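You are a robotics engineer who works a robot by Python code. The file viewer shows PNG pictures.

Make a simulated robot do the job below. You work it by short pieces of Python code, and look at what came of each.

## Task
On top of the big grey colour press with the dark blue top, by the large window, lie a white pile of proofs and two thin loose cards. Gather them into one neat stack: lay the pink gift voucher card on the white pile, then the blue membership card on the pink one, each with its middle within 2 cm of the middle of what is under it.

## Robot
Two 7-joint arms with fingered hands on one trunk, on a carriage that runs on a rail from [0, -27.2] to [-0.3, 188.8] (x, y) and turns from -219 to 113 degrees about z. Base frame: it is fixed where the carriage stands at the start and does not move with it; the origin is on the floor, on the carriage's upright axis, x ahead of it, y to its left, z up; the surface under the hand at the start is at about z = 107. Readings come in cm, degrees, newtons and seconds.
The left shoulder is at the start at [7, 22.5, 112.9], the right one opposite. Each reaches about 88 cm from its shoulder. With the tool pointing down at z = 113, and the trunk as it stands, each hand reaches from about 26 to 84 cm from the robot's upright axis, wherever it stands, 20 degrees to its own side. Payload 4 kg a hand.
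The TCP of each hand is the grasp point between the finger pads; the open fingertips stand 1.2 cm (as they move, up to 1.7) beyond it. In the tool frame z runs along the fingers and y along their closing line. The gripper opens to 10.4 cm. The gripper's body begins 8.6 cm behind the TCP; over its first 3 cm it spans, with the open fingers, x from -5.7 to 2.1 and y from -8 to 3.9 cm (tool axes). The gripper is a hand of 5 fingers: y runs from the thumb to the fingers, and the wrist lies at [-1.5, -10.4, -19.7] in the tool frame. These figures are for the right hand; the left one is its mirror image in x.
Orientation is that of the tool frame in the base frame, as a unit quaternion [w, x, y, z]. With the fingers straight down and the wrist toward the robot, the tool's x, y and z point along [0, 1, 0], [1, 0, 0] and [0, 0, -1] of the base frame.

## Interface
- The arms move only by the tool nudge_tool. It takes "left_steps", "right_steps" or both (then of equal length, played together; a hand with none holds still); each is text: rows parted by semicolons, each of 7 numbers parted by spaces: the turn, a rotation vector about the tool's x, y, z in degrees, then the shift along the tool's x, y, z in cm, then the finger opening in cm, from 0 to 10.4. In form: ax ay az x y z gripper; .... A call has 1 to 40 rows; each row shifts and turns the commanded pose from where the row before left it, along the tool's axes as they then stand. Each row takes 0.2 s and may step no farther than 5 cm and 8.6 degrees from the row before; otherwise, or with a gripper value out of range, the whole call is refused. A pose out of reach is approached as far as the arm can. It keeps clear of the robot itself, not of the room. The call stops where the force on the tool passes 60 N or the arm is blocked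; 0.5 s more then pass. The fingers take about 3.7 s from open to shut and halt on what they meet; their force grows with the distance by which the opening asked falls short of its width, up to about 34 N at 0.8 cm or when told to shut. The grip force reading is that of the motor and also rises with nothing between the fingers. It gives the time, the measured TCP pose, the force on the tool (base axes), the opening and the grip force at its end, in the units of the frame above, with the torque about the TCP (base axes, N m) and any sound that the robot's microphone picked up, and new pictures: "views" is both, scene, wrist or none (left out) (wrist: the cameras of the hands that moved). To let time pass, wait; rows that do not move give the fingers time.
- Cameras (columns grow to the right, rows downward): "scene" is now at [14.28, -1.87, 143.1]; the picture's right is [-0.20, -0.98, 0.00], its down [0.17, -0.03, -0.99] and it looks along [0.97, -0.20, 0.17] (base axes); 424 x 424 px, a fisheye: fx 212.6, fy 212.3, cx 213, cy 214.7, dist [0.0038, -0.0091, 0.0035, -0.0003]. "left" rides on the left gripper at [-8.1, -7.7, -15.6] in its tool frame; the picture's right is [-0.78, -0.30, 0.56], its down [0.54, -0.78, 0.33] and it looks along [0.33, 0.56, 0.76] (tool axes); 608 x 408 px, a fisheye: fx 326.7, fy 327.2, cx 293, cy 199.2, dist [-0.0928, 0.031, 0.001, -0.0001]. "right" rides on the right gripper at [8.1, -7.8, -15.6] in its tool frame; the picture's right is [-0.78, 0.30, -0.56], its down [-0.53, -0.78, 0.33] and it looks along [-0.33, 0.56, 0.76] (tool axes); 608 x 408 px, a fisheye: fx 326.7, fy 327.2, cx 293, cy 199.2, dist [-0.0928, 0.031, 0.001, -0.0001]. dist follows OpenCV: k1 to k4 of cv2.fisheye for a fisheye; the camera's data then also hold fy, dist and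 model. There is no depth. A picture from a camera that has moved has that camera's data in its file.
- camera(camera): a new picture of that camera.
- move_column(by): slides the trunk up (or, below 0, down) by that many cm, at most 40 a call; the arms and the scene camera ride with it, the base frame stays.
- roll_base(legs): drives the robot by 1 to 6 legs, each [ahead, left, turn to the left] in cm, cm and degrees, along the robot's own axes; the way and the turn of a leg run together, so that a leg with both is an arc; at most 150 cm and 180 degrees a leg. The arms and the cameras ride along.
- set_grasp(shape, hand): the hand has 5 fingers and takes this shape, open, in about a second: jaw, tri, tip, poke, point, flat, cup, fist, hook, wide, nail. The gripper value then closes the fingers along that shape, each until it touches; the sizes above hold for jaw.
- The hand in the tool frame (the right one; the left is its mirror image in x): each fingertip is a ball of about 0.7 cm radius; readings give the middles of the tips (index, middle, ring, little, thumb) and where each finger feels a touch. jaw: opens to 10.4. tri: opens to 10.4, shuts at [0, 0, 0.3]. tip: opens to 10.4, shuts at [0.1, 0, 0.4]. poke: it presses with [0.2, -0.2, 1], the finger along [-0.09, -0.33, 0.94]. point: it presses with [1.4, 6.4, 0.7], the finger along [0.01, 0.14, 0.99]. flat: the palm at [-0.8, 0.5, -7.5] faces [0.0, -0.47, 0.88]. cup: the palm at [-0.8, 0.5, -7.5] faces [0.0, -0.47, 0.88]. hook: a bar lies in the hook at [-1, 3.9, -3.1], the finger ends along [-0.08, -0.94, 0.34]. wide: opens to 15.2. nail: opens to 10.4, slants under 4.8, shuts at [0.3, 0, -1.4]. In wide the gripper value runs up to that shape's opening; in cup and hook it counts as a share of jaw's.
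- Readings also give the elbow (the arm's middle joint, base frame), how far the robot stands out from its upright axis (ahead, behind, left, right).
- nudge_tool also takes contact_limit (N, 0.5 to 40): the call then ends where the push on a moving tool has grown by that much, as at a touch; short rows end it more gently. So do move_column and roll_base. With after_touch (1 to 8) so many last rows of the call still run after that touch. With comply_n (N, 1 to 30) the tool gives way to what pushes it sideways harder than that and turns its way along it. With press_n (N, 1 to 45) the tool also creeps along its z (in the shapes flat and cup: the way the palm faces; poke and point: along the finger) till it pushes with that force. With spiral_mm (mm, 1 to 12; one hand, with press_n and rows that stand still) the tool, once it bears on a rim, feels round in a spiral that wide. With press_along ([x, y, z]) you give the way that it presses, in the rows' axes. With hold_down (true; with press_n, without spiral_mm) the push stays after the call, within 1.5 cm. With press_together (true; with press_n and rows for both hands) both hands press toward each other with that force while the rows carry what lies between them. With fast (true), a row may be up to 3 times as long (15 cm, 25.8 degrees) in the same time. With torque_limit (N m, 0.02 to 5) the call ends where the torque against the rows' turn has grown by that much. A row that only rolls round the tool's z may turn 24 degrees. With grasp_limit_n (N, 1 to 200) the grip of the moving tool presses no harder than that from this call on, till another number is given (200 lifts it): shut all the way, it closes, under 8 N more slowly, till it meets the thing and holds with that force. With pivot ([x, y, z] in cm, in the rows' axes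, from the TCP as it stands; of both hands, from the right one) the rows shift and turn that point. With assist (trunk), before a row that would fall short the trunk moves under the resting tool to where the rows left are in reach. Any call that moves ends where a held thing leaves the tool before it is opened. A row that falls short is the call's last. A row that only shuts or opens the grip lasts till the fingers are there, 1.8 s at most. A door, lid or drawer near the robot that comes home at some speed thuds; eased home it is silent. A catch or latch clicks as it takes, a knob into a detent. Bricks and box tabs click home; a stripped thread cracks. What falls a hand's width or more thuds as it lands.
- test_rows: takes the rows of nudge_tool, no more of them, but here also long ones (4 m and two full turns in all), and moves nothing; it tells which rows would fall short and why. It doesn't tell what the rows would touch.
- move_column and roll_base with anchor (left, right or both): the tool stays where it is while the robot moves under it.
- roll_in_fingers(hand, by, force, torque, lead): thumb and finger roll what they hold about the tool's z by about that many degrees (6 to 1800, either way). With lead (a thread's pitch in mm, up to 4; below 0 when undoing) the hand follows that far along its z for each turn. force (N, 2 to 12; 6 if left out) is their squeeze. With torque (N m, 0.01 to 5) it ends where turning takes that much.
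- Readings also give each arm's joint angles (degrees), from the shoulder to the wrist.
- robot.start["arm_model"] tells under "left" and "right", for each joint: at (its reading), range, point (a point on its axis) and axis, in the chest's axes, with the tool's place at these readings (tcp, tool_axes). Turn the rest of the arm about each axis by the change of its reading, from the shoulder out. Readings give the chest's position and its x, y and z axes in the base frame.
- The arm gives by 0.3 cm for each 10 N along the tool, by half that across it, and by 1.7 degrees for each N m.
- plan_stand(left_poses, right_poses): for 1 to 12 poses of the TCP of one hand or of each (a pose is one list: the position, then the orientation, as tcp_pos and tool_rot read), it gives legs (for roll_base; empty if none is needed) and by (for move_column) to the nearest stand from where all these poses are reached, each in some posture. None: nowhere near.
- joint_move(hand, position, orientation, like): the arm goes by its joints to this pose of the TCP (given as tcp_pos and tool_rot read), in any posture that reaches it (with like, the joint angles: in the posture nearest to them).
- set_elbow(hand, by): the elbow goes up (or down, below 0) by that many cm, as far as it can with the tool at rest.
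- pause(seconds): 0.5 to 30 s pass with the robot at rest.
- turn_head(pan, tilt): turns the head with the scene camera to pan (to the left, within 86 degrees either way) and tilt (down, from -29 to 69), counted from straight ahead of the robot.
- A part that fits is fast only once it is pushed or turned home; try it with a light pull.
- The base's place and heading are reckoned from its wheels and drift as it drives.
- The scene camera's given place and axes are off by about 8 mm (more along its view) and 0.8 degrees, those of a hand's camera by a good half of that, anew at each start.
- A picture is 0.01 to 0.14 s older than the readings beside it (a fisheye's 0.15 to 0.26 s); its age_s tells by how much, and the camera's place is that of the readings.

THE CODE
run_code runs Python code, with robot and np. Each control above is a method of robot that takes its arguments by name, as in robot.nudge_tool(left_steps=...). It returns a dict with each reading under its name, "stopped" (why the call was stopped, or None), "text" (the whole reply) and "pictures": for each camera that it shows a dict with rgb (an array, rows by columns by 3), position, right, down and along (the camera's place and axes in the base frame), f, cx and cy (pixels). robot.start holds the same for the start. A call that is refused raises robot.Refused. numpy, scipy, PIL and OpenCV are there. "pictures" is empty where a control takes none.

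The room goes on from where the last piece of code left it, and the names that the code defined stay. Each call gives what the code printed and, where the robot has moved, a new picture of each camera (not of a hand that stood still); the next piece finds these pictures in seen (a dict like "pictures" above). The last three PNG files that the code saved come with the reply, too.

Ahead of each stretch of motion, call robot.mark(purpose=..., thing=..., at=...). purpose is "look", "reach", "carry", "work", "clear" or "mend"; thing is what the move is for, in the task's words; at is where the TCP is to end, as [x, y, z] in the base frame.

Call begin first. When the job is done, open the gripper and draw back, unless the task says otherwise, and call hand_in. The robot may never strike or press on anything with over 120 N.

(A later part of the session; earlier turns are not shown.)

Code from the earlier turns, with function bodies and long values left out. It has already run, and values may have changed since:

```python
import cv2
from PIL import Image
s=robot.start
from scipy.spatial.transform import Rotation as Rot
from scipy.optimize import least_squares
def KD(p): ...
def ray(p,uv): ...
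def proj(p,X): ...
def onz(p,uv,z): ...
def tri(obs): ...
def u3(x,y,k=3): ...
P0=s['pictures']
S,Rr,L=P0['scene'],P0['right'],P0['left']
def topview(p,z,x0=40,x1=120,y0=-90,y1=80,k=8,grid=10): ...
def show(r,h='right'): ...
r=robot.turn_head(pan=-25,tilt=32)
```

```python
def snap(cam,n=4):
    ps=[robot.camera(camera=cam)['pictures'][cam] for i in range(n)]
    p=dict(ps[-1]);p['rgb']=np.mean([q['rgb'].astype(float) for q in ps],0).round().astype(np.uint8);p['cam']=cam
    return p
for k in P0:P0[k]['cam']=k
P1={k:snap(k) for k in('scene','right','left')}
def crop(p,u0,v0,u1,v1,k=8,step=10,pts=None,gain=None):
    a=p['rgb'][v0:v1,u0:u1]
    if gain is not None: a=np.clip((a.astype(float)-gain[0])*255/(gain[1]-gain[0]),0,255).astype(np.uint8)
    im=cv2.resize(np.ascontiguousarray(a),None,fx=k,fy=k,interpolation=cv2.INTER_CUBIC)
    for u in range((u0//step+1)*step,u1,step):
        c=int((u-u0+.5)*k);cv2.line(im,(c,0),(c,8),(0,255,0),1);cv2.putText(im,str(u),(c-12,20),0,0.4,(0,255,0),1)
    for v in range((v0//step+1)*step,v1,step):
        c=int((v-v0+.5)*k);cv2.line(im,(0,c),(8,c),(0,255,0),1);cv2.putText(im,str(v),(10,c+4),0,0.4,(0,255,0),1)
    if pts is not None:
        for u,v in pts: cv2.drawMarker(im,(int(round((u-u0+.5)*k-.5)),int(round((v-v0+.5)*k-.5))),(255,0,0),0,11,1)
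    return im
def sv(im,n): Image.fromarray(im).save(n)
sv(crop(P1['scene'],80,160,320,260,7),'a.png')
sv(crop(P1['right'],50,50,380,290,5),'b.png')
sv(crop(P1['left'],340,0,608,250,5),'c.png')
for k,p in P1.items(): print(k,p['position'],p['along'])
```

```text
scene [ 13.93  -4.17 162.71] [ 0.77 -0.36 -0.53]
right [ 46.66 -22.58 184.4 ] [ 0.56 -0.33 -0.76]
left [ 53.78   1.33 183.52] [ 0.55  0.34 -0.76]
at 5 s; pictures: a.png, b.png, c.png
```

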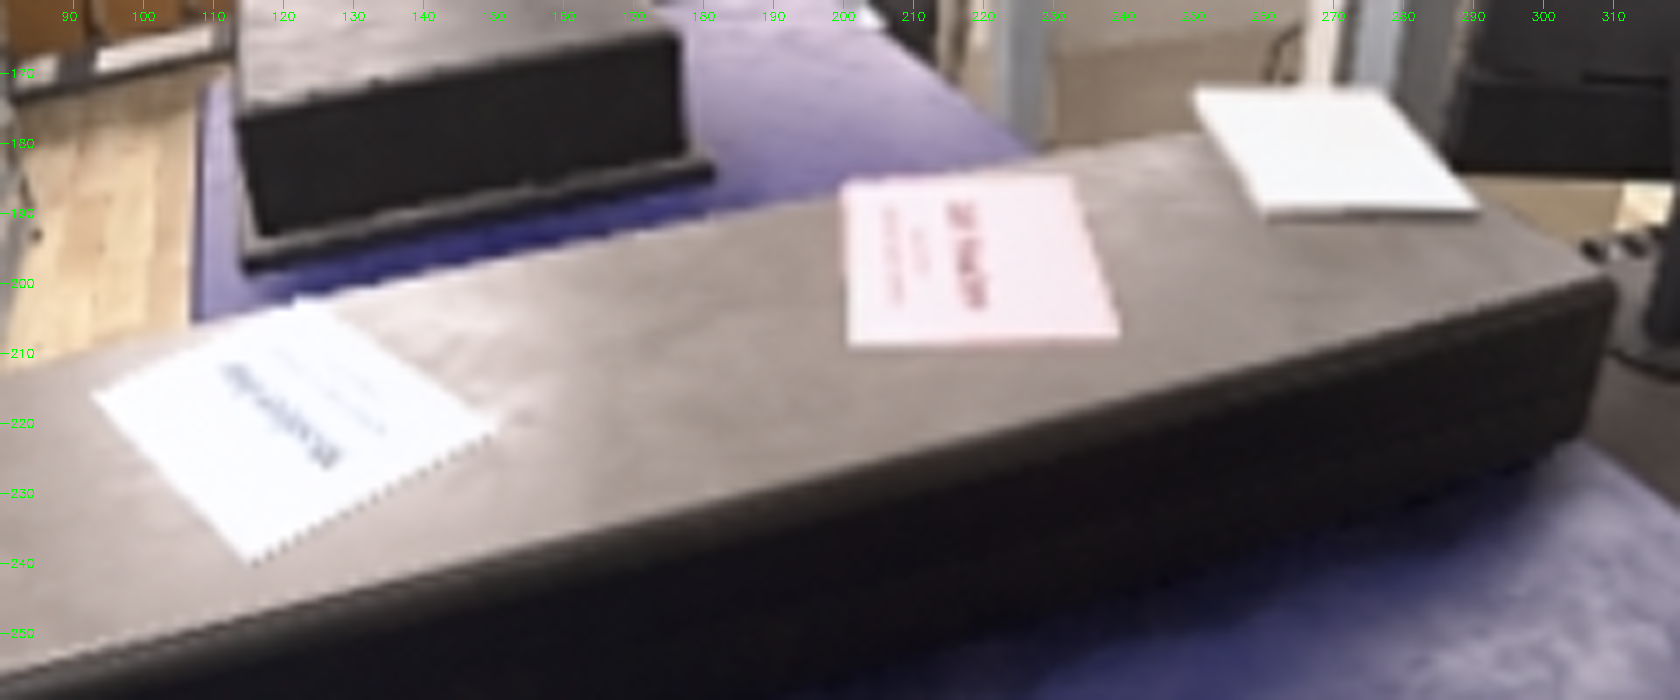

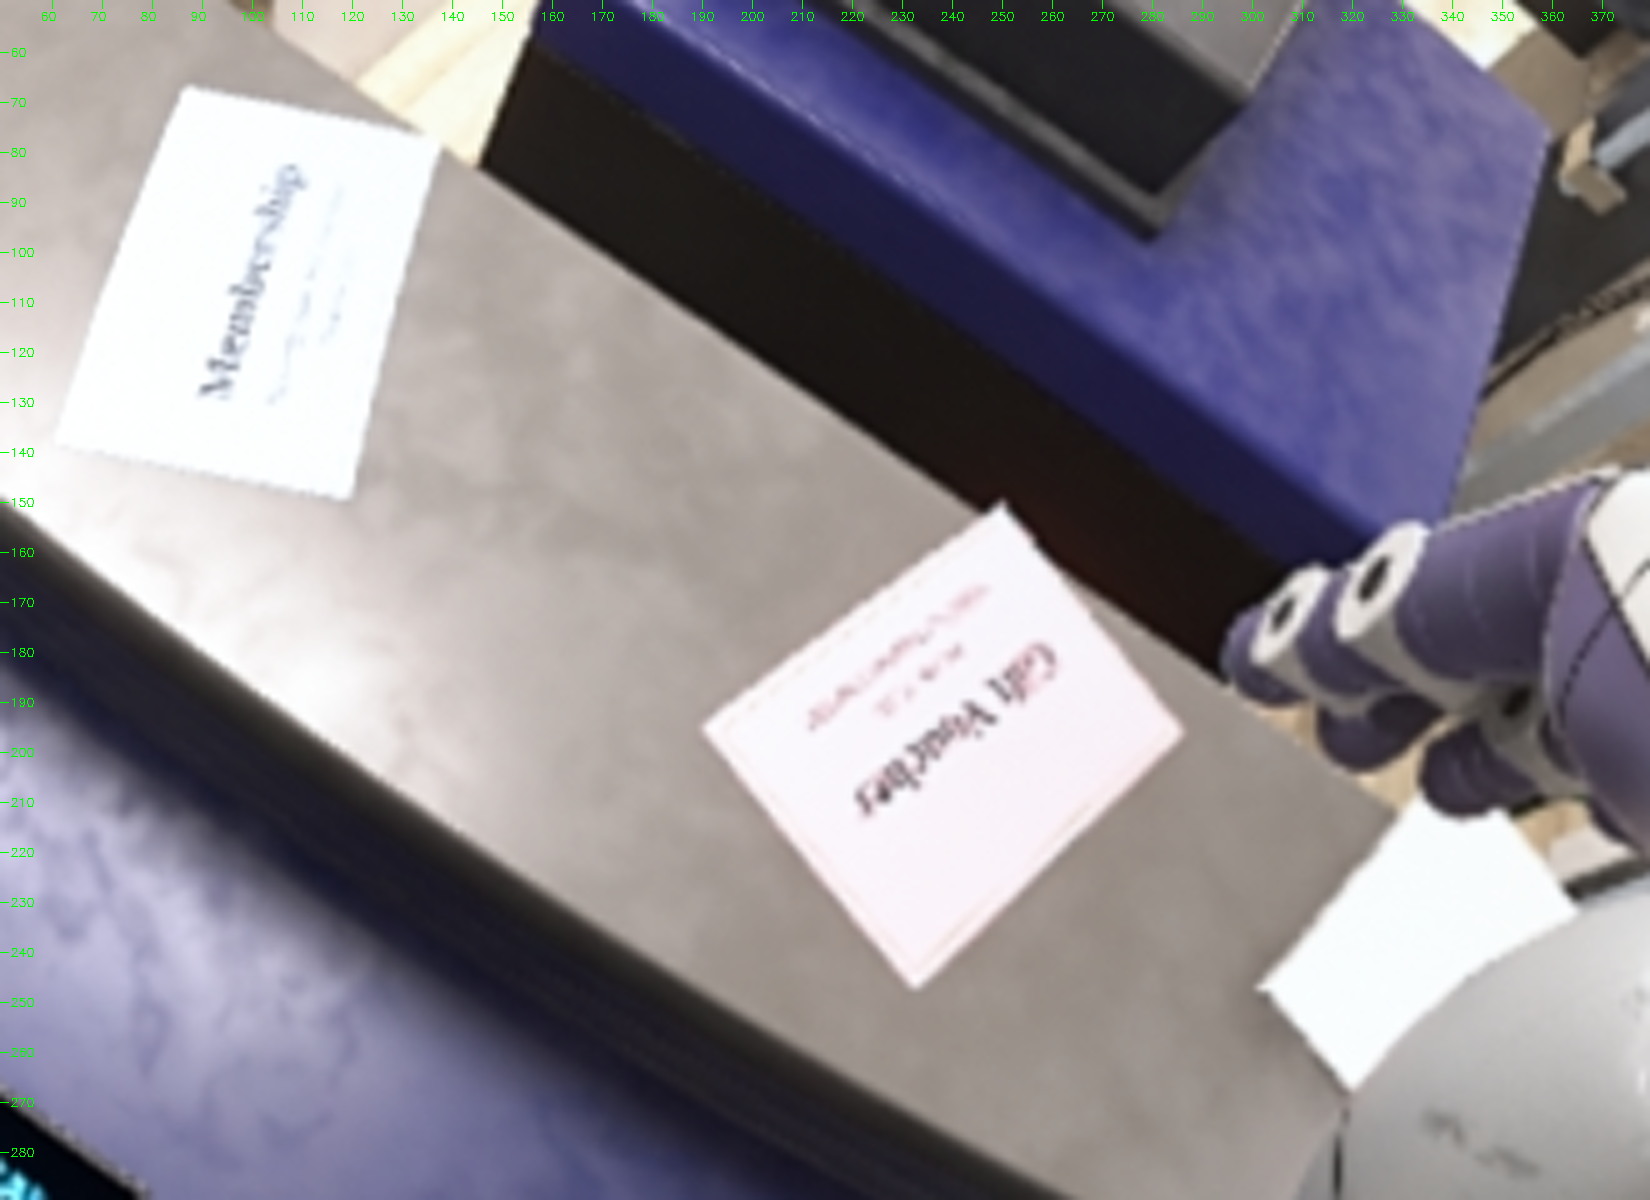

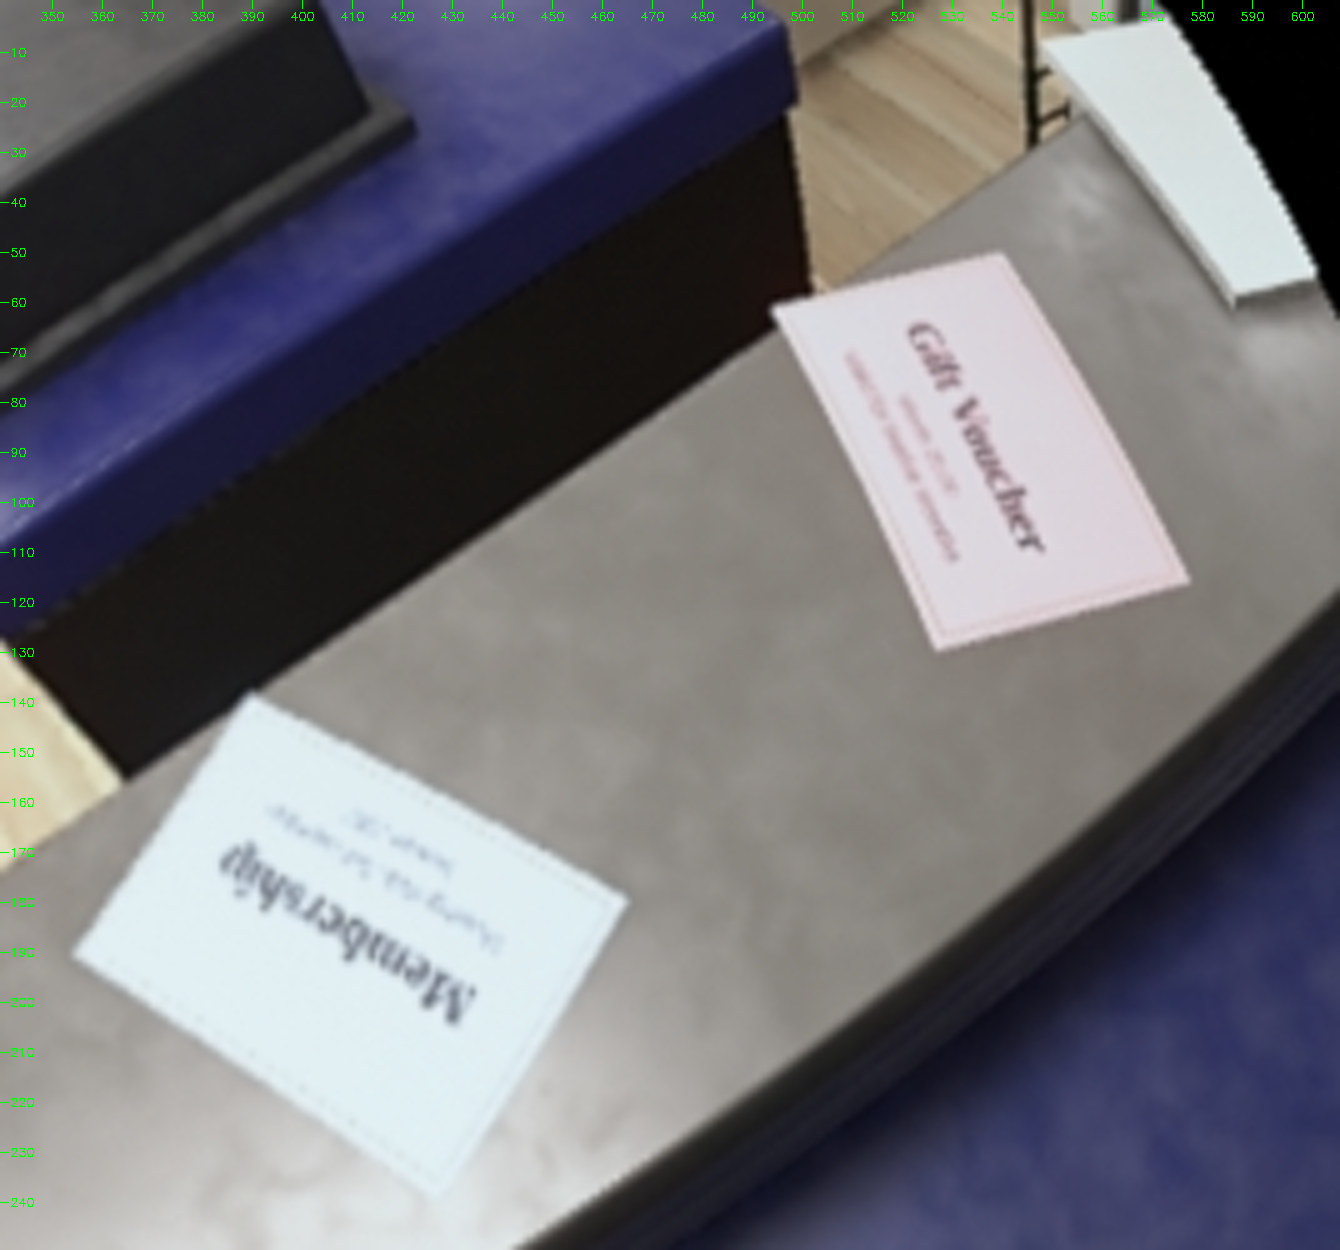

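```python
def cp(u0,v0,k): return lambda x,y:(u0+(x+.5)/k-.5,v0+(y+.5)/k-.5)
a=cp(80,160,7);b=cp(50,50,5);c=cp(340,0,5)
S1,R1,L1=P1['scene'],P1['right'],P1['left']
# corner ids: NL,NR,FR,FL
OBS=[(S,'bNL',u3(449,976)),(Rr,'bNL',u3(178,151)),(L,'bNL',u3(1166,578)),
(S,'bNR',u3(586,957)),(Rr,'bNR',u3(433,202)),(L,'bNR',u3(1335,309)),
(S,'bFR',u3(504,910)),(L,'bFR',u3(1013,194)),(S,'bFL',u3(390,917)),(L,'bFL',u3(863,399)),
(S,'pNL',u3(763,945)),(Rr,'pNL',u3(737,402)),(L,'pNL',u3(1590,118)),(S,'pFL',u3(762,900)),(Rr,'pFL',u3(946,275)),(S,'pNR',u3(898,939)),(Rr,'pNR',u3(921,633)),
(S1,'bNL',a(250,566)),(S1,'bNR',a(503,428)),(S1,'bFR',a(305,296)),(S1,'bFL',a(91,396)),
(S1,'pNL',a(849,346)),(S1,'pNR',a(1122,336)),(S1,'pFR',a(1070,174)),(S1,'pFL',a(840,181)),
(S1,'wNL',a(1263,211)),(S1,'wNR',a(1480,209)),(S1,'wFR',a(1382,89)),(S1,'wFL',a(1192,89)),
(R1,'bNL',b(53,441)),(R1,'bNR',b(350,501)),(R1,'bFR',b(442,137)),(R1,'bFL',b(185,85)),
(R1,'pNL',b(701,727)),(R1,'pNR',b(916,992)),(R1,'pFR',b(1186,733)),(R1,'pFL',b(1002,500)),
(R1,'wNL',b(1262,986)),
(L1,'bNL',c(440,1201)),(L1,'bNR',c(630,901)),(L1,'bFR',c(251,690)),(L1,'bFL',c(71,955)),
(L1,'pNL',c(938,653)),(L1,'pNR',c(1191,580)),(L1,'pFR',c(1002,252)),(L1,'pFL',c(769,306)),
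(L1,'wNL',c(1236,297)),(L1,'wFL',c(1039,43)),
(S,'wNL',u3(957,895)),(S,'wNR',u3(1054,886)),(S,'wFL',u3(918,869)),
]
def corr(p,d):
    q=dict(p);M=np.stack([p['right'],p['down'],p['along']],1)
    q['position']=p['position']+M@d[:3]
    M2=M@Rot.from_rotvec(np.radians(d[3:])).as_matrix()
    q['right'],q['down'],q['along']=M2.T
    return q
SG={'NL':(-1,1),'NR':(-1,-1),'FR':(1,-1),'FL':(1,1)}
def corner(o,n):
    x,y,z,h,l,w=o;h=np.radians(h);sa,sb=SG[n]
    return np.array([x+sa*l/2*np.cos(h)-sb*w/2*np.sin(h),y+sa*l/2*np.sin(h)+sb*w/2*np.cos(h),z])
CAMS=['scene','right','left']
def unpack(v):
    return {k:v[6*i:6*i+6] for i,k in enumerate(CAMS)},{k:v[18+6*i:24+6*i] for i,k in enumerate('bpw')}
def res(v):
    C,O=unpack(v);out=[]
    for p,n,uv in OBS: out+=list((proj(corr(p,C[p['cam']]),corner(O[n[0]],n[1:]))-uv)/0.5)
    for k in CAMS:
        f=1 if k=='scene' else .6
        out+=list(C[k][:3]/(.6*f))+list(C[k][3:]/(.55*f))
    out.append((O['b'][2]-O['p'][2])/0.03)
    return np.array(out)
v0=np.r_[np.zeros(18),84,2,122,25,20,14,84,-38,122,-20,20,14,88,-67,123,-20,20,14]
sol=least_squares(res,v0);C,O=unpack(sol.x)
sd=np.sqrt(np.diag(np.linalg.inv(sol.jac.T@sol.jac)))
print(C);print(O);print(unpack(sd)[1]);print(np.sqrt(np.mean(sol.fun**2)),np.abs(sol.fun).max())
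for k in CAMS: sv(topview(corr(P1[k],C[k]),O['p'][2],y0=-110,y1=60),f'top_{k}.png')
```

```text
{'scene': array([-0.28,  0.49,  0.22, -0.48, -0.48, -0.74]), 'right': array([-0.01,  0.13, -0.45, -0.01,  0.83,  0.02]), 'left': array([-0.17,  0.49, -0.48,  0.07,  0.61,  0.1 ])}
{'b': array([ 84.28,   2.2 , 121.14,  25.08,  21.05,  14.83]), 'p': array([ 85.81, -38.86, 121.14, -20.55,  21.24,  14.91]), 'w': array([ 89.39, -68.65, 122.32, -20.91,  21.15,  15.18])}
{'b': array([0.27, 0.26, 0.23, 0.2 , 0.12, 0.07]), 'p': array([0.28, 0.28, 0.23, 0.22, 0.13, 0.08]), 'w': array([0.35, 0.4 , 0.31, 0.47, 0.26, 0.2 ])}
0.7172280797627003 2.502385937849844
at 5 s; pictures: top_scene.png, top_right.png, top_left.png
```

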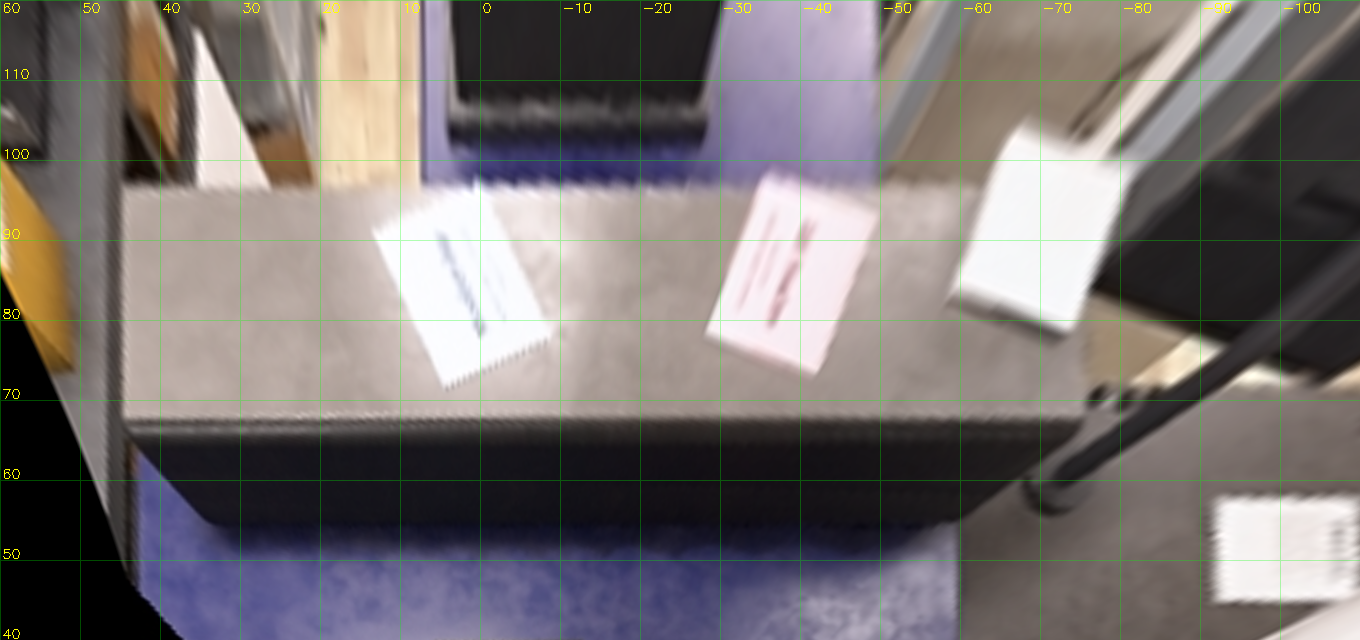

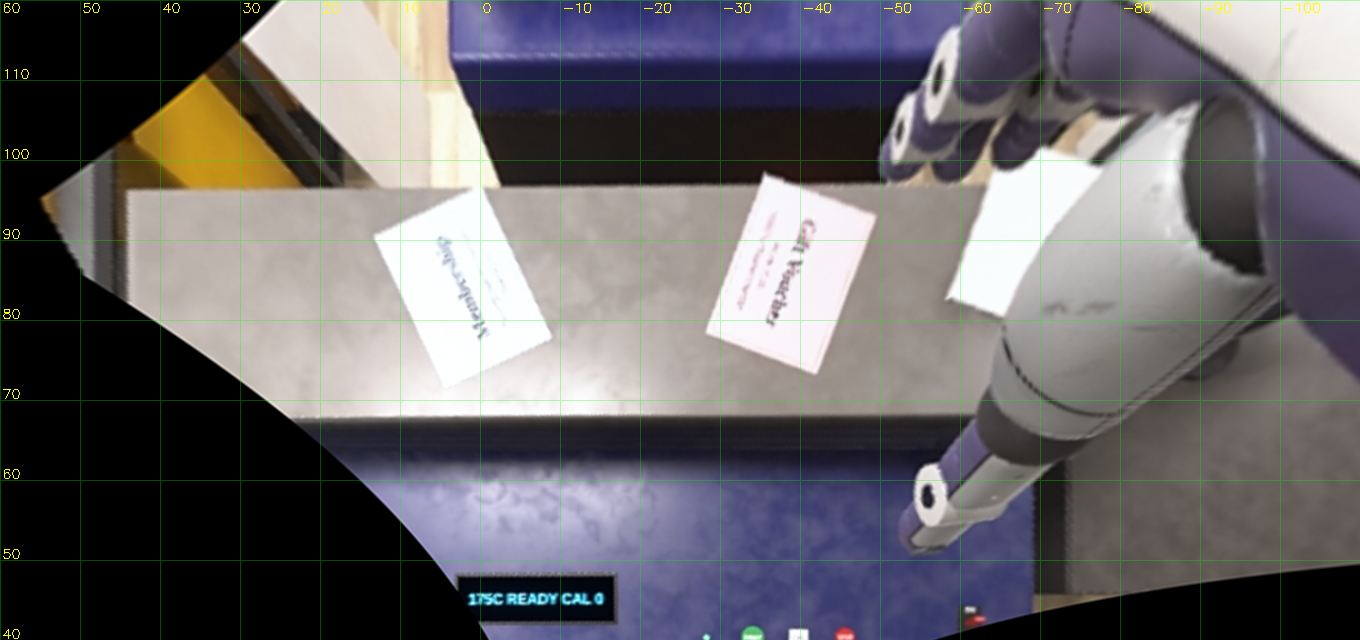

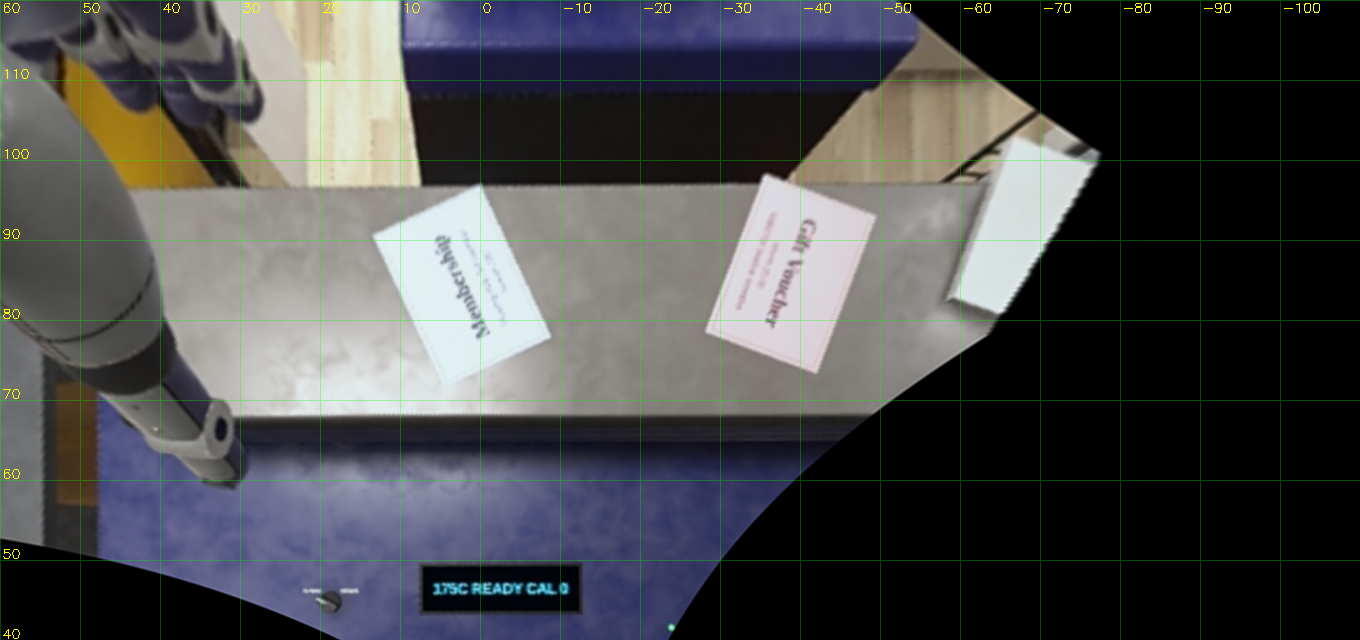

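```python
cS1,cR1,cL1,cS0,cR0,cL0=[corr(p,C[p['cam']]) for p in(S1,R1,L1,S,Rr,L)]
print('print btn',tri([(cS1,(275,302)),(cR1,(140.5,368)),(cR0,u3(490,1184))]))
print('stop',tri([(cS1,(307,285.5)),(cR1,(193,391))]))
print('key',tri([(cS1,(335,261)),(cR1,(263,403))]))
print('monitor foot',tri([(cS1,(318,210)),(cS0,u3(1141,973))]))
print('monitor TL',tri([(cS1,(297,127)),(cS0,u3(1043,716))]))
print('front edge',onz(cS1,(200,365),107),onz(cS1,(300,316),107),onz(cS1,(360,266),107))
AM=robot.start['arm_model']
def fk(h,q):
    m=AM[h];T=np.eye(4);pts=[]
    for i in range(7):
        p=np.array(m['point'][i]);ax=np.array(m['axis'][i]);ax=ax/np.linalg.norm(ax)
        pts.append(T[:3,:3]@p+T[:3,3])
        Rm=Rot.from_rotvec(ax*np.radians(q[i]-m['at'][i])).as_matrix()
        A=np.eye(4);A[:3,:3]=Rm;A[:3,3]=p-Rm@p;T=T@A
    return T[:3,:3]@np.array(m['tcp'])+T[:3,3],T[:3,:3]@np.array(m['tool_axes']).T,np.array(pts)
def ori(head,pitch,roll=0):
    h,p=np.radians(head),np.radians(pitch)
    f=np.array([np.cos(h),np.sin(h),0]);u=np.array([0,0,1.])
    z=f*np.cos(p)-u*np.sin(p);y=f*np.sin(p)+u*np.cos(p)
    return np.stack([np.cross(y,z),y,z],1)@Rot.from_euler('z',roll,degrees=True).as_matrix()
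def ik(h,pos,Rm,chest,hd,q0):
    Rc=Rot.from_euler('z',hd,degrees=True).as_matrix();pl=Rc.T@(np.array(pos)-chest);Rl=Rc.T@Rm
    rg=np.array(AM[h]['range']);mid=rg.mean(1);hw=(rg[:,1]-rg[:,0])/2
    def f(q):
        p,R_,_=fk(h,q)
        return np.r_[(p-pl)*10,np.degrees(Rot.from_matrix(R_@Rl.T).as_rotvec())*5,(q-q0)*0.004,0.5*((q-mid)/hw)**8]
    so=least_squares(f,np.clip(q0,rg[:,0]+.1,rg[:,1]-.1),bounds=(rg[:,0],rg[:,1]))
    p,R_,pts=fk(h,so.x)
    return so.x,np.linalg.norm(p-pl),Rc@pts[3]+chest,Rc@pts[5]+chest
q0=np.array(r['right_joint angles'])
poses=[('pdrag',(78.7,-36,123.3),-20,80),('pdrag2',(66,-31.5,123.3),-20,80),('mid',(62,-30,123),-20,50),('ppinch',(64.5,-31,121.3),-20,22),('place',(80.5,-65.2,124.3),-21,32),('rel',(80.5,-65.2,124),-21,80),('bdrag',(77.5,-1,123.3),25,80),('bpinch',(64.5,-7,121.3),25,22)]
for ch,hd in(((0,-15,140),25),((0,-15,140),18),((0,-18,140),25)):
    print(ch,hd);q=q0
    for n,p_,h_,pt in poses:
        q,e,el,wr=ik('right',p_,ori(h_,pt),np.array(ch),hd,q);print(' ',n,q.round(0),round(e,2),el.round(0),wr.round(0))
```

```text
print btn (array([ 39.05, -36.56, 107.19]), [array([-0.13,  0.08]), array([-0.3 , -0.31]), array([0.68, 0.6 ])])
stop (array([ 38.94, -50.86, 106.95]), [array([ 0.14, -0.01]), array([-0.13, -0.15])])
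key (array([ 42.02, -71.02, 106.59]), [array([ 0.16, -0.02]), array([-0.15, -0.17])])
monitor foot (array([  85.68, -112.13,   96.59]), [array([-0.11, -0.05]), array([0.14, 0.01])])
monitor TL (array([100.05, -94.04, 147.31]), [array([-0.25, -0.06]), array([0.26, 0.  ])])
front edge [ 30.52  -8.17 107.  ] [ 30.74 -40.49 107.  ] [ 33.35 -78.79 107.  ]
(0, -15, 140) 25
  pdrag [  96.   69.  -97.   90. -132.   72. -106.] 0.0 [ 42. -54. 141.] [ 65. -33. 141.]
  pdrag2 [ 100.   75. -100.  119. -135.   88.  -90.] 0.0 [ 39. -57. 142.] [ 53. -28. 141.]
  mid [ 122.   59. -147.  135. -164.  104.  -53.] 0.07 [ 43. -51. 148.] [ 42. -24. 131.]
  ppinch [ 110.   42. -147.  118. -164.  115.  -41.] 4.54 [ 48. -42. 147.] [ 47. -19. 125.]
  place [ 170.  128. -141.   82. -164.   16. -149.] 2.51 [ 26. -58. 120.] [ 57. -63. 128.]
  rel [ 120.   83. -122.   60. -108.   47. -148.] 0.0 [ 35. -60. 142.] [ 67. -62. 142.]
  bdrag [ 103.   33. -110.   73. -113.   47. -125.] 0.0 [ 49. -35. 146.] [ 66.  -8. 141.]
  bpinch [   4.   18.   -3.  114. -164.   12. -172.] 2.82 [ 24. -40. 108.] [ 49. -24. 120.]
(0, -15, 140) 18
  pdrag [  94.   57.  -95.   84. -132.   71. -107.] 0.0 [ 41. -54. 141.] [ 65. -33. 141.]
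  pdrag2 [ 100.   63. -100.  114. -134.   86.  -89.] 0.0 [ 39. -57. 142.] [ 53. -28. 141.]
  mid [ 114.   50. -137.  130. -163.  103.  -54.] 0.0 [ 42. -52. 148.] [ 42. -24. 131.]
  ppinch [ 108.   31. -147.  115. -164.  115.  -38.] 3.26 [ 46. -41. 148.] [ 46. -20. 123.]
  place [  18.   39.   29.   77. -164.   18. -172.] 0.74 [ 30. -52. 116.] [ 59. -61. 126.]
  rel [  58.   65.  -29.   56. -135.   62. -160.] 0.0 [ 36. -59. 133.] [ 67. -62. 142.]
  bdrag [  79.   20.  -67.   63. -134.   63. -144.] 0.0 [ 47. -34. 135.] [ 66.  -8. 141.]
  bpinch [  11.   17.  -12.  108. -164.   11. -172.] 2.81 [ 24. -41. 108.] [ 49. -24. 120.]
(0, -18, 140) 25
  pdrag [  96.   65.  -97.   90. -133.   74. -103.] 0.0 [ 43. -56. 141.] [ 65. -33. 141.]
  pdrag2 [ 101.   70. -102.  118. -134.   90.  -86.] 0.0 [ 41. -58. 142.] [ 53. -28. 141.]
  mid [ 115.   56. -138.  134. -162.  108.  -53.] 0.0 [ 45. -52. 147.] [ 42. -24. 131.]
  ppinch [ 110.   39. -147.  118. -164.  115.  -40.] 4.08 [ 48. -43. 148.] [ 47. -21. 124.]
  place [ 170.  129. -141.   86. -164.   19. -150.] 3.01 [ 25. -61. 120.] [ 56. -64. 128.]
  rel [ 120.   83. -122.   66. -112.   49. -142.] 0.0 [ 35. -63. 142.] [ 67. -62. 142.]
  bdrag [ 102.   28. -110.   68. -113.   47. -125.] 0.0 [ 49. -35. 146.] [ 66.  -8. 141.]
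  bpinch [ 113.    7. -147.  114. -164.  105.  -31.] 5.47 [ 46. -25. 151.] [ 40.  -8. 125.]
at 5 s; pictures: none, as the robot has not moved
```

```python
qf=np.array([70,60,-60,85,40,-70,50.])
for ch,hd in(((0,-15,140),25),((0,-15,140),18),((0,-18,140),20)):
    print(ch,hd);q=qf
    for n,p_,h_,pt in poses:
        q,e,el,wr=ik('right',p_,ori(h_,pt),np.array(ch),hd,q);print(' ',n,q.round(0),round(e,2),el.round(0),wr.round(0))
ch=np.array([0,-16,140]);hd=20;Rc=Rot.from_euler('z',hd,degrees=True).as_matrix()
q1,e,el,wr=ik('right',(78,-36,130),ori(-20,80),ch,hd,qf);print(q1)
for t in np.linspace(0,1,11):
    p,R_,pts=fk('right',q0+(q1-q0)*t);print(t.round(1),Rc@p+ch,Rc@pts[3]+ch,Rc@pts[5]+ch,'cam',Rc@(p+R_@[8.1,-7.8,-15.6])+ch)
print('left',Rc@[61.6,9.4,28]+ch,Rc@[53.7,1.2,43.6]+ch)
```

```text
(0, -15, 140) 25
  pdrag [ 68.  66. -59.  90.  39. -80.  65.] 0.0 [ 42. -54. 135.] [ 65. -33. 141.]
  pdrag2 [ 70.  74. -65. 119.  41. -94.  84.] 0.0 [ 39. -57. 137.] [ 53. -28. 141.]
  mid [  58.   71.  -74.  136.   -3. -107.   97.] 0.0 [ 39. -56. 134.] [ 42. -24. 131.]
  ppinch [  26.   62.  -58.  123.  -50. -102.   96.] 0.0 [ 36. -55. 125.] [ 43. -25. 119.]
  place [ 30.  93. -58.  82. -33. -46. 137.] 0.0 [ 31. -63. 141.] [ 59. -59. 126.]
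  rel [-31. 106.  11.  60.  88. -36.  34.] 0.0 [ 36. -59. 147.] [ 67. -62. 142.]
  bdrag [-66. 147.  52.  80.  71. -36.  64.] 2.27 [ 48. -36. 151.] [ 64. -11. 141.]
  bpinch [-66. 147.  21. 120. -27. -93. 147.] 2.94 [ 48. -37. 150.] [ 46. -20. 123.]
(0, -15, 140) 18
  pdrag [ 72.  54. -61.  84.  36. -81.  63.] 0.0 [ 41. -53. 134.] [ 65. -33. 141.]
  pdrag2 [ 75.  62. -70. 114.  39. -95.  82.] 0.0 [ 39. -57. 136.] [ 53. -28. 141.]
  mid [  63.   60.  -78.  131.   -4. -106.   94.] 0.0 [ 38. -56. 132.] [ 42. -24. 131.]
  ppinch [ 38.  55. -69. 118. -50. -99.  94.] 0.0 [ 35. -55. 124.] [ 43. -25. 119.]
  place [ 43.  81. -60.  79. -33. -42. 124.] 0.0 [ 29. -64. 136.] [ 59. -59. 126.]
  rel [ 64.  68. -43.  56.  51. -59.  23.] 0.0 [ 36. -60. 135.] [ 67. -62. 142.]
  bdrag [ 75.  18. -58.  63.  40. -66.  32.] 0.0 [ 47. -33. 132.] [ 66.  -8. 141.]
  bpinch [ 42.  42. -68. 110. -55. -56. 101.] 0.0 [ 38. -49. 121.] [ 45. -18. 119.]
(0, -18, 140) 20
  pdrag [ 72.  54. -62.  86.  35. -83.  65.] 0.0 [ 43. -55. 134.] [ 65. -33. 141.]
  pdrag2 [ 78.  61. -74. 114.  40. -97.  86.] 0.0 [ 41. -58. 137.] [ 53. -28. 141.]
  mid [  52.   55.  -65.  130.   -9. -110.   87.] 0.0 [ 40. -56. 128.] [ 42. -24. 131.]
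  ppinch [ 31.  50. -59. 118. -54. -98.  89.] 0.0 [ 35. -56. 121.] [ 43. -25. 119.]
  place [ 33.  83. -51.  84. -30. -46. 121.] 0.0 [ 30. -67. 136.] [ 59. -59. 126.]
  rel [ 57.  70. -37.  63.  49. -62.  29.] 0.0 [ 36. -62. 134.] [ 67. -62. 142.]
  bdrag [ 74.  15. -54.  61.  36. -67.  32.] 0.0 [ 47. -33. 132.] [ 66.  -8. 141.]
  bpinch [ 41.  39. -67. 109. -55. -57.  99.] 0.0 [ 39. -49. 120.] [ 45. -18. 119.]
[ 79.44  56.34 -61.19  86.22  40.05 -87.63  60.4 ]
0.0 [ 61.67 -26.18 168.78] [ 38.98 -43.03 161.93] [ 52.38 -31.14 188.52] cam [ 51.6  -21.22 184.39]
0.1 [ 64.37 -17.11 169.23] [ 40.81 -43.73 159.37] [ 55.62 -30.75 184.66] cam [ 55.22 -20.04 185.89]
0.2 [ 64.85 -10.59 172.66] [ 42.3  -44.52 156.7 ] [ 58.41 -30.49 180.61] cam [ 59.24 -21.94 187.14]
0.3 [ 65.64  -8.58 177.78] [ 43.45 -45.4  153.98] [ 60.73 -30.37 176.43] cam [ 64.59 -26.14 185.56]
0.4 [ 68.8  -11.22 181.89] [ 44.25 -46.36 151.25] [ 62.58 -30.39 172.16] cam [ 70.36 -30.26 179.63]
0.5 [ 74.57 -16.95 182.15] [ 44.71 -47.4  148.56] [ 63.98 -30.53 167.86] cam [ 74.4  -32.03 170.21]
0.6 [ 81.31 -23.49 176.97] [ 44.85 -48.52 145.96] [ 64.93 -30.79 163.59] cam [ 75.19 -30.78 160.26]
0.7 [ 86.43 -28.98 166.85] [ 44.67 -49.7  143.49] [ 65.44 -31.16 159.39] cam [ 73.29 -27.7  152.86]
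0.8 [ 87.85 -32.61 153.91] [ 44.21 -50.94 141.18] [ 65.54 -31.61 155.3 ] cam [ 70.99 -24.81 148.95]
0.9 [ 84.86 -34.66 140.88] [ 43.49 -52.23 139.08] [ 65.25 -32.13 151.36] cam [ 70.25 -23.7  146.88]
1.0 [ 78. -36. 130.] [ 42.54 -53.54 137.22] [ 64.6  -32.72 147.62] cam [ 71.01 -24.83 144.01]
left [ 54.67  13.9  168.  ] [ 50.05   3.49 183.6 ]
at 5 s; pictures: none, as the robot has not moved
```

```python
robot.mark(purpose='reach',thing='pink gift voucher card',at=[61.3,-28.3,168.7])
r=robot.roll_base(legs=[[-2.5,-16,18]])
show(r)
P2={k:snap(k) for k in('scene','right','left')}
for k in CAMS: sv(topview(corr(P2[k],C[k]),O['p'][2],y0=-110,y1=60),f'top_{k}.png')
```

```text
stopped None clock 7.0
  right_tcp_pos [61.05, -29.35, 168.76]
  right_tool_rot [-0.001, 0.59, 0.807, 0.001]
  right_force [0.3, -0.1, -0.6]
  right_moment [0.05, 0.01, 0.01]
  right_finger_gap 10.38
  right_finger_force 0.2
  right_shape jaw
  right_fingertips [[0.59, 5.73, 0.3], [-1.02, 5.98, 0.34], [-2.77, 5.89, 0.0], [-4.28, 5.67, -1.95], [0.02, -5.82, 0.17]]
  right_joint angles [136.0, 31.7, -73.4, 48.6, -98.6, 111.1, -163.6]
  right_elbow [37.84, -44.98, 161.85]
  robot x, y, heading [0.2, -16.35, 17.4]
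  chest position [-0.1, -16.53, 139.87]
at 7 s; pictures: scene, right, left, top_scene.png, top_right.png, top_left.png
```

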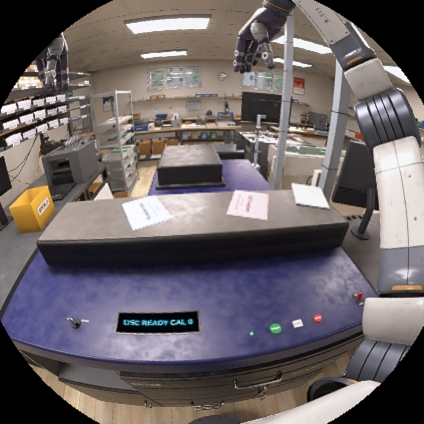

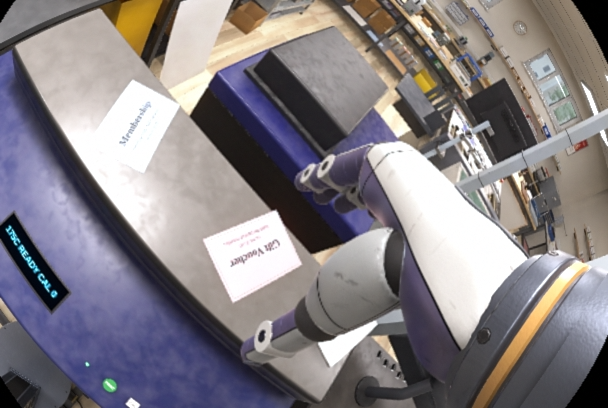

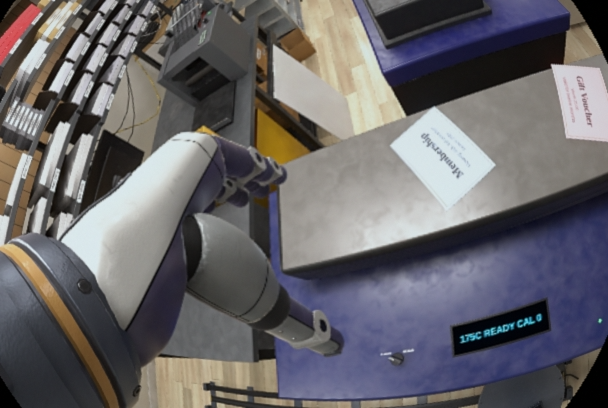

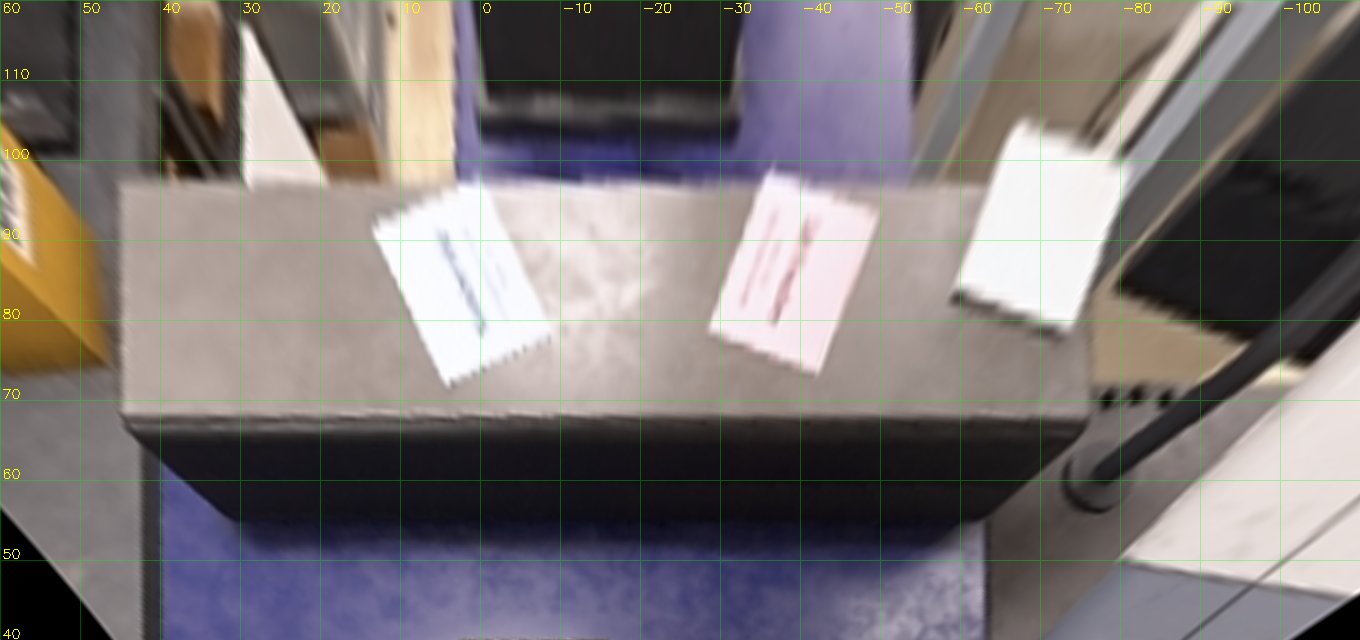

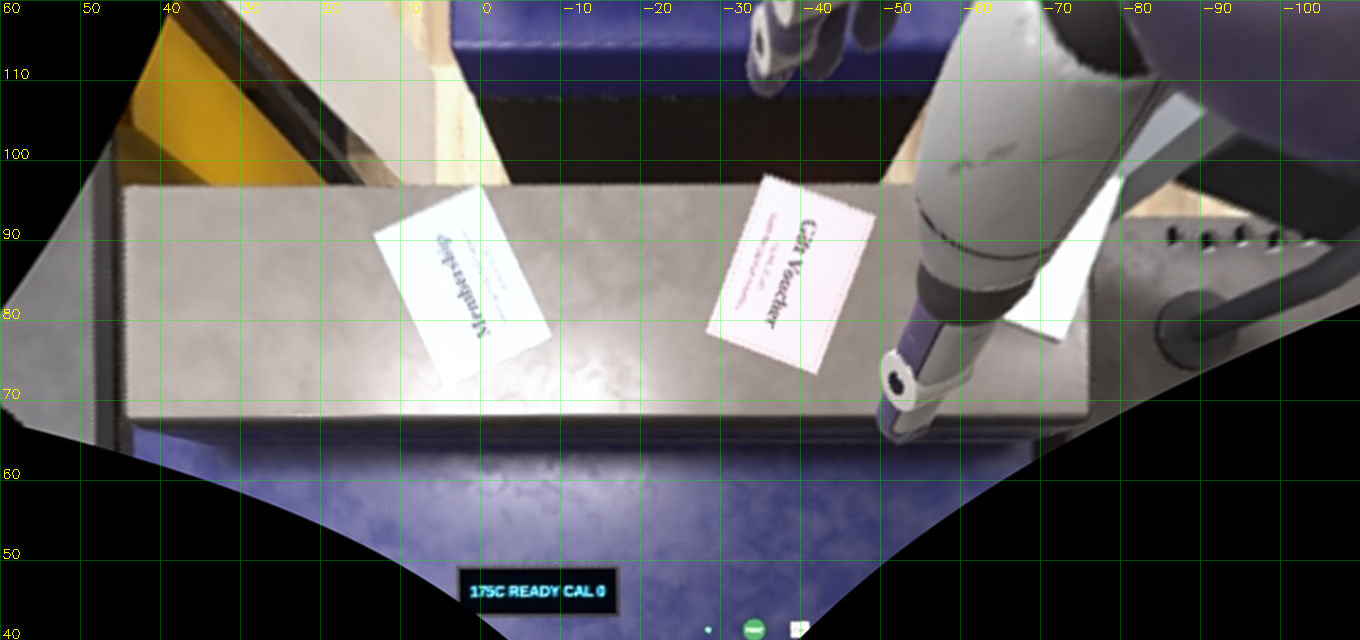

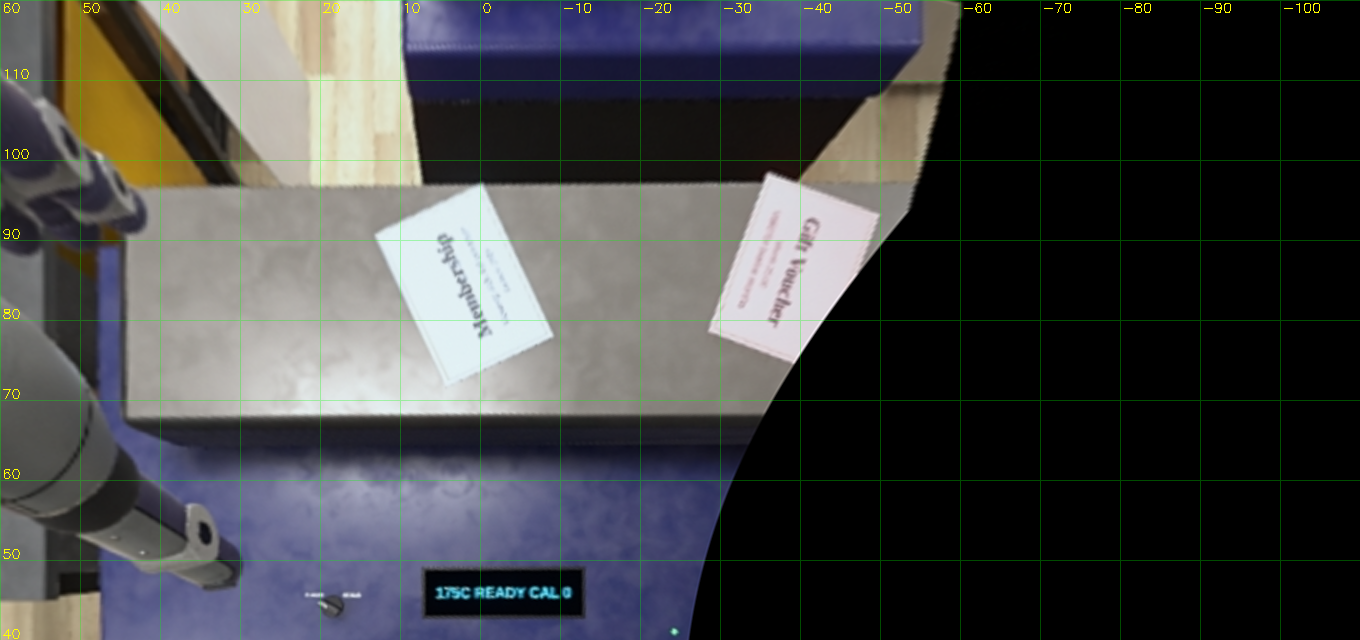

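```python
def quat(Rm):
    x,y,z,w=Rot.from_matrix(Rm).as_quat();return [float(w),float(x),float(y),float(z)]
def pose(r,h='right'):
    w,x,y,z=r[h+'_tool_rot'];return np.array(r[h+'_tcp_pos']),Rot.from_quat([x,y,z,w]).as_matrix()
def fw(h): return np.array([np.cos(np.radians(h)),np.sin(np.radians(h)),0])
def lf(h): return fw(h+90)
UP=np.array([0,0,1.])
def rows(p,Rm,way):
    out=[]
    for p2,R2,g in way:
        rv=np.degrees(Rot.from_matrix(Rm.T@R2).as_rotvec());t=Rm.T@(p2-p)
        out.append(' '.join(f'{v:.3f}' for v in[*rv,*t,g]));p,Rm=p2,R2
    return '; '.join(out)
def L3(p): return [round(float(v),2) for v in p]
FT=np.array([-0.22,5.85,0.32])
hp=-20.55;Rd=ori(hp,97)
tip0=np.array([85.8,-38.9,121.2])-2*fw(hp)
pre=tip0+UP*(0.7+6.0)-Rd@FT
ch=np.array(r['chest position'])
q1,e,el,wr=ik('right',pre,Rd,ch,17.4,np.array([80,52,-65,75,45,-88,50.]));print(pre,q1,e,el,wr)
robot.mark(purpose='reach',thing='pink gift voucher card',at=L3(pre))
try:
    r=robot.joint_move(hand='right',position=L3(pre),orientation=quat(Rd),like=[float(v) for v in q1]);show(r)
except robot.Refused as e: print('refused',e)
```

```text
[ 78.6  -35.97 128.93] [ 88.    44.88 -66.6   63.73  54.49 -90.42  50.42] 8.259075026899817e-06 [ 44.33 -49.96 139.78] [ 70.62 -34.58 149.79]
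stopped None clock 12.8
  right_tcp_pos [78.54, -35.93, 128.94]
  right_tool_rot [-0.049, 0.82, 0.569, -0.033]
  right_force [0.1, -0.1, 0.1]
  right_moment [-0.03, 0.0, -0.01]
  right_finger_gap 10.39
  right_finger_force 0.0
  right_shape jaw
  right_fingertips [[0.59, 5.73, 0.3], [-1.02, 5.98, 0.34], [-2.77, 5.89, 0.0], [-4.28, 5.67, -1.95], [0.02, -5.82, 0.17]]
  right_joint angles [86.3, 45.1, -63.6, 64.4, 52.6, -91.2, 49.7]
  right_elbow [43.94, -50.09, 139.09]
  robot x, y, heading [0.2, -16.37, 17.4]
  chest position [-0.04, -16.24, 140.01]
at 13 s; pictures: scene, right
```

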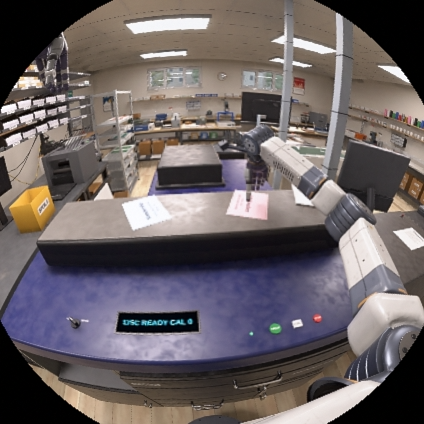

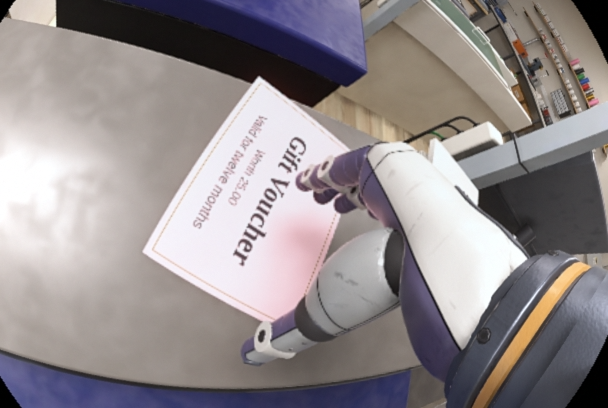

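```python
from scipy.ndimage import map_coordinates,gaussian_filter
R3=snap('right')
def edgepts(p,A,B,inside,ts,w=4,ch=None,minc=12):
    # subpixel edge points near projected segment A-B (bright inside)
    g=p['rgb'].astype(float).mean(2) if ch is None else p['rgb'].astype(float)@np.array(ch)
    pc=corr(p,C[p['cam']]);out=[]
    for t in ts:
        X=A+(B-A)*t;u=proj(pc,X);d=proj(pc,X+(B-A)*.01)-u;n=np.array([-d[1],d[0]]);n/=np.linalg.norm(n)
        if n@(proj(pc,X+(inside-X)*.02)-u)>0:n=-n
        if not(5<u[0]<g.shape[1]-5 and 5<u[1]<g.shape[0]-5):continue
        ss=np.arange(-w,w+.01,.1);tt=np.array([n[1],-n[0]])
        v=np.mean([map_coordinates(g,[u[1]+ss*n[1]+o*tt[1],u[0]+ss*n[0]+o*tt[0]],order=1) for o in(-1.5,-.75,0,.75,1.5)],0)
        dv=-np.gradient(gaussian_filter(v,6,mode='nearest'),.1);i=dv.argmax()
        if dv[i]>minc and 3<i<len(ss)-4: out.append(u+ss[i]*n)
    return out
def outline(p,o): return [proj(corr(p,C[p['cam']]),corner(o,n)) for n in SG]
sv(crop(R3,130,60,500,340,4,20,pts=outline(R3,O['p'])+outline(R3,O['w'])),'a.png')
sv(crop(P2['right'],190,190,400,400,6,20,pts=outline(P2['right'],O['p'])+outline(P2['right'],O['w'])),'b.png')
```

```text
at 13 s; pictures: a.png, b.png
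```

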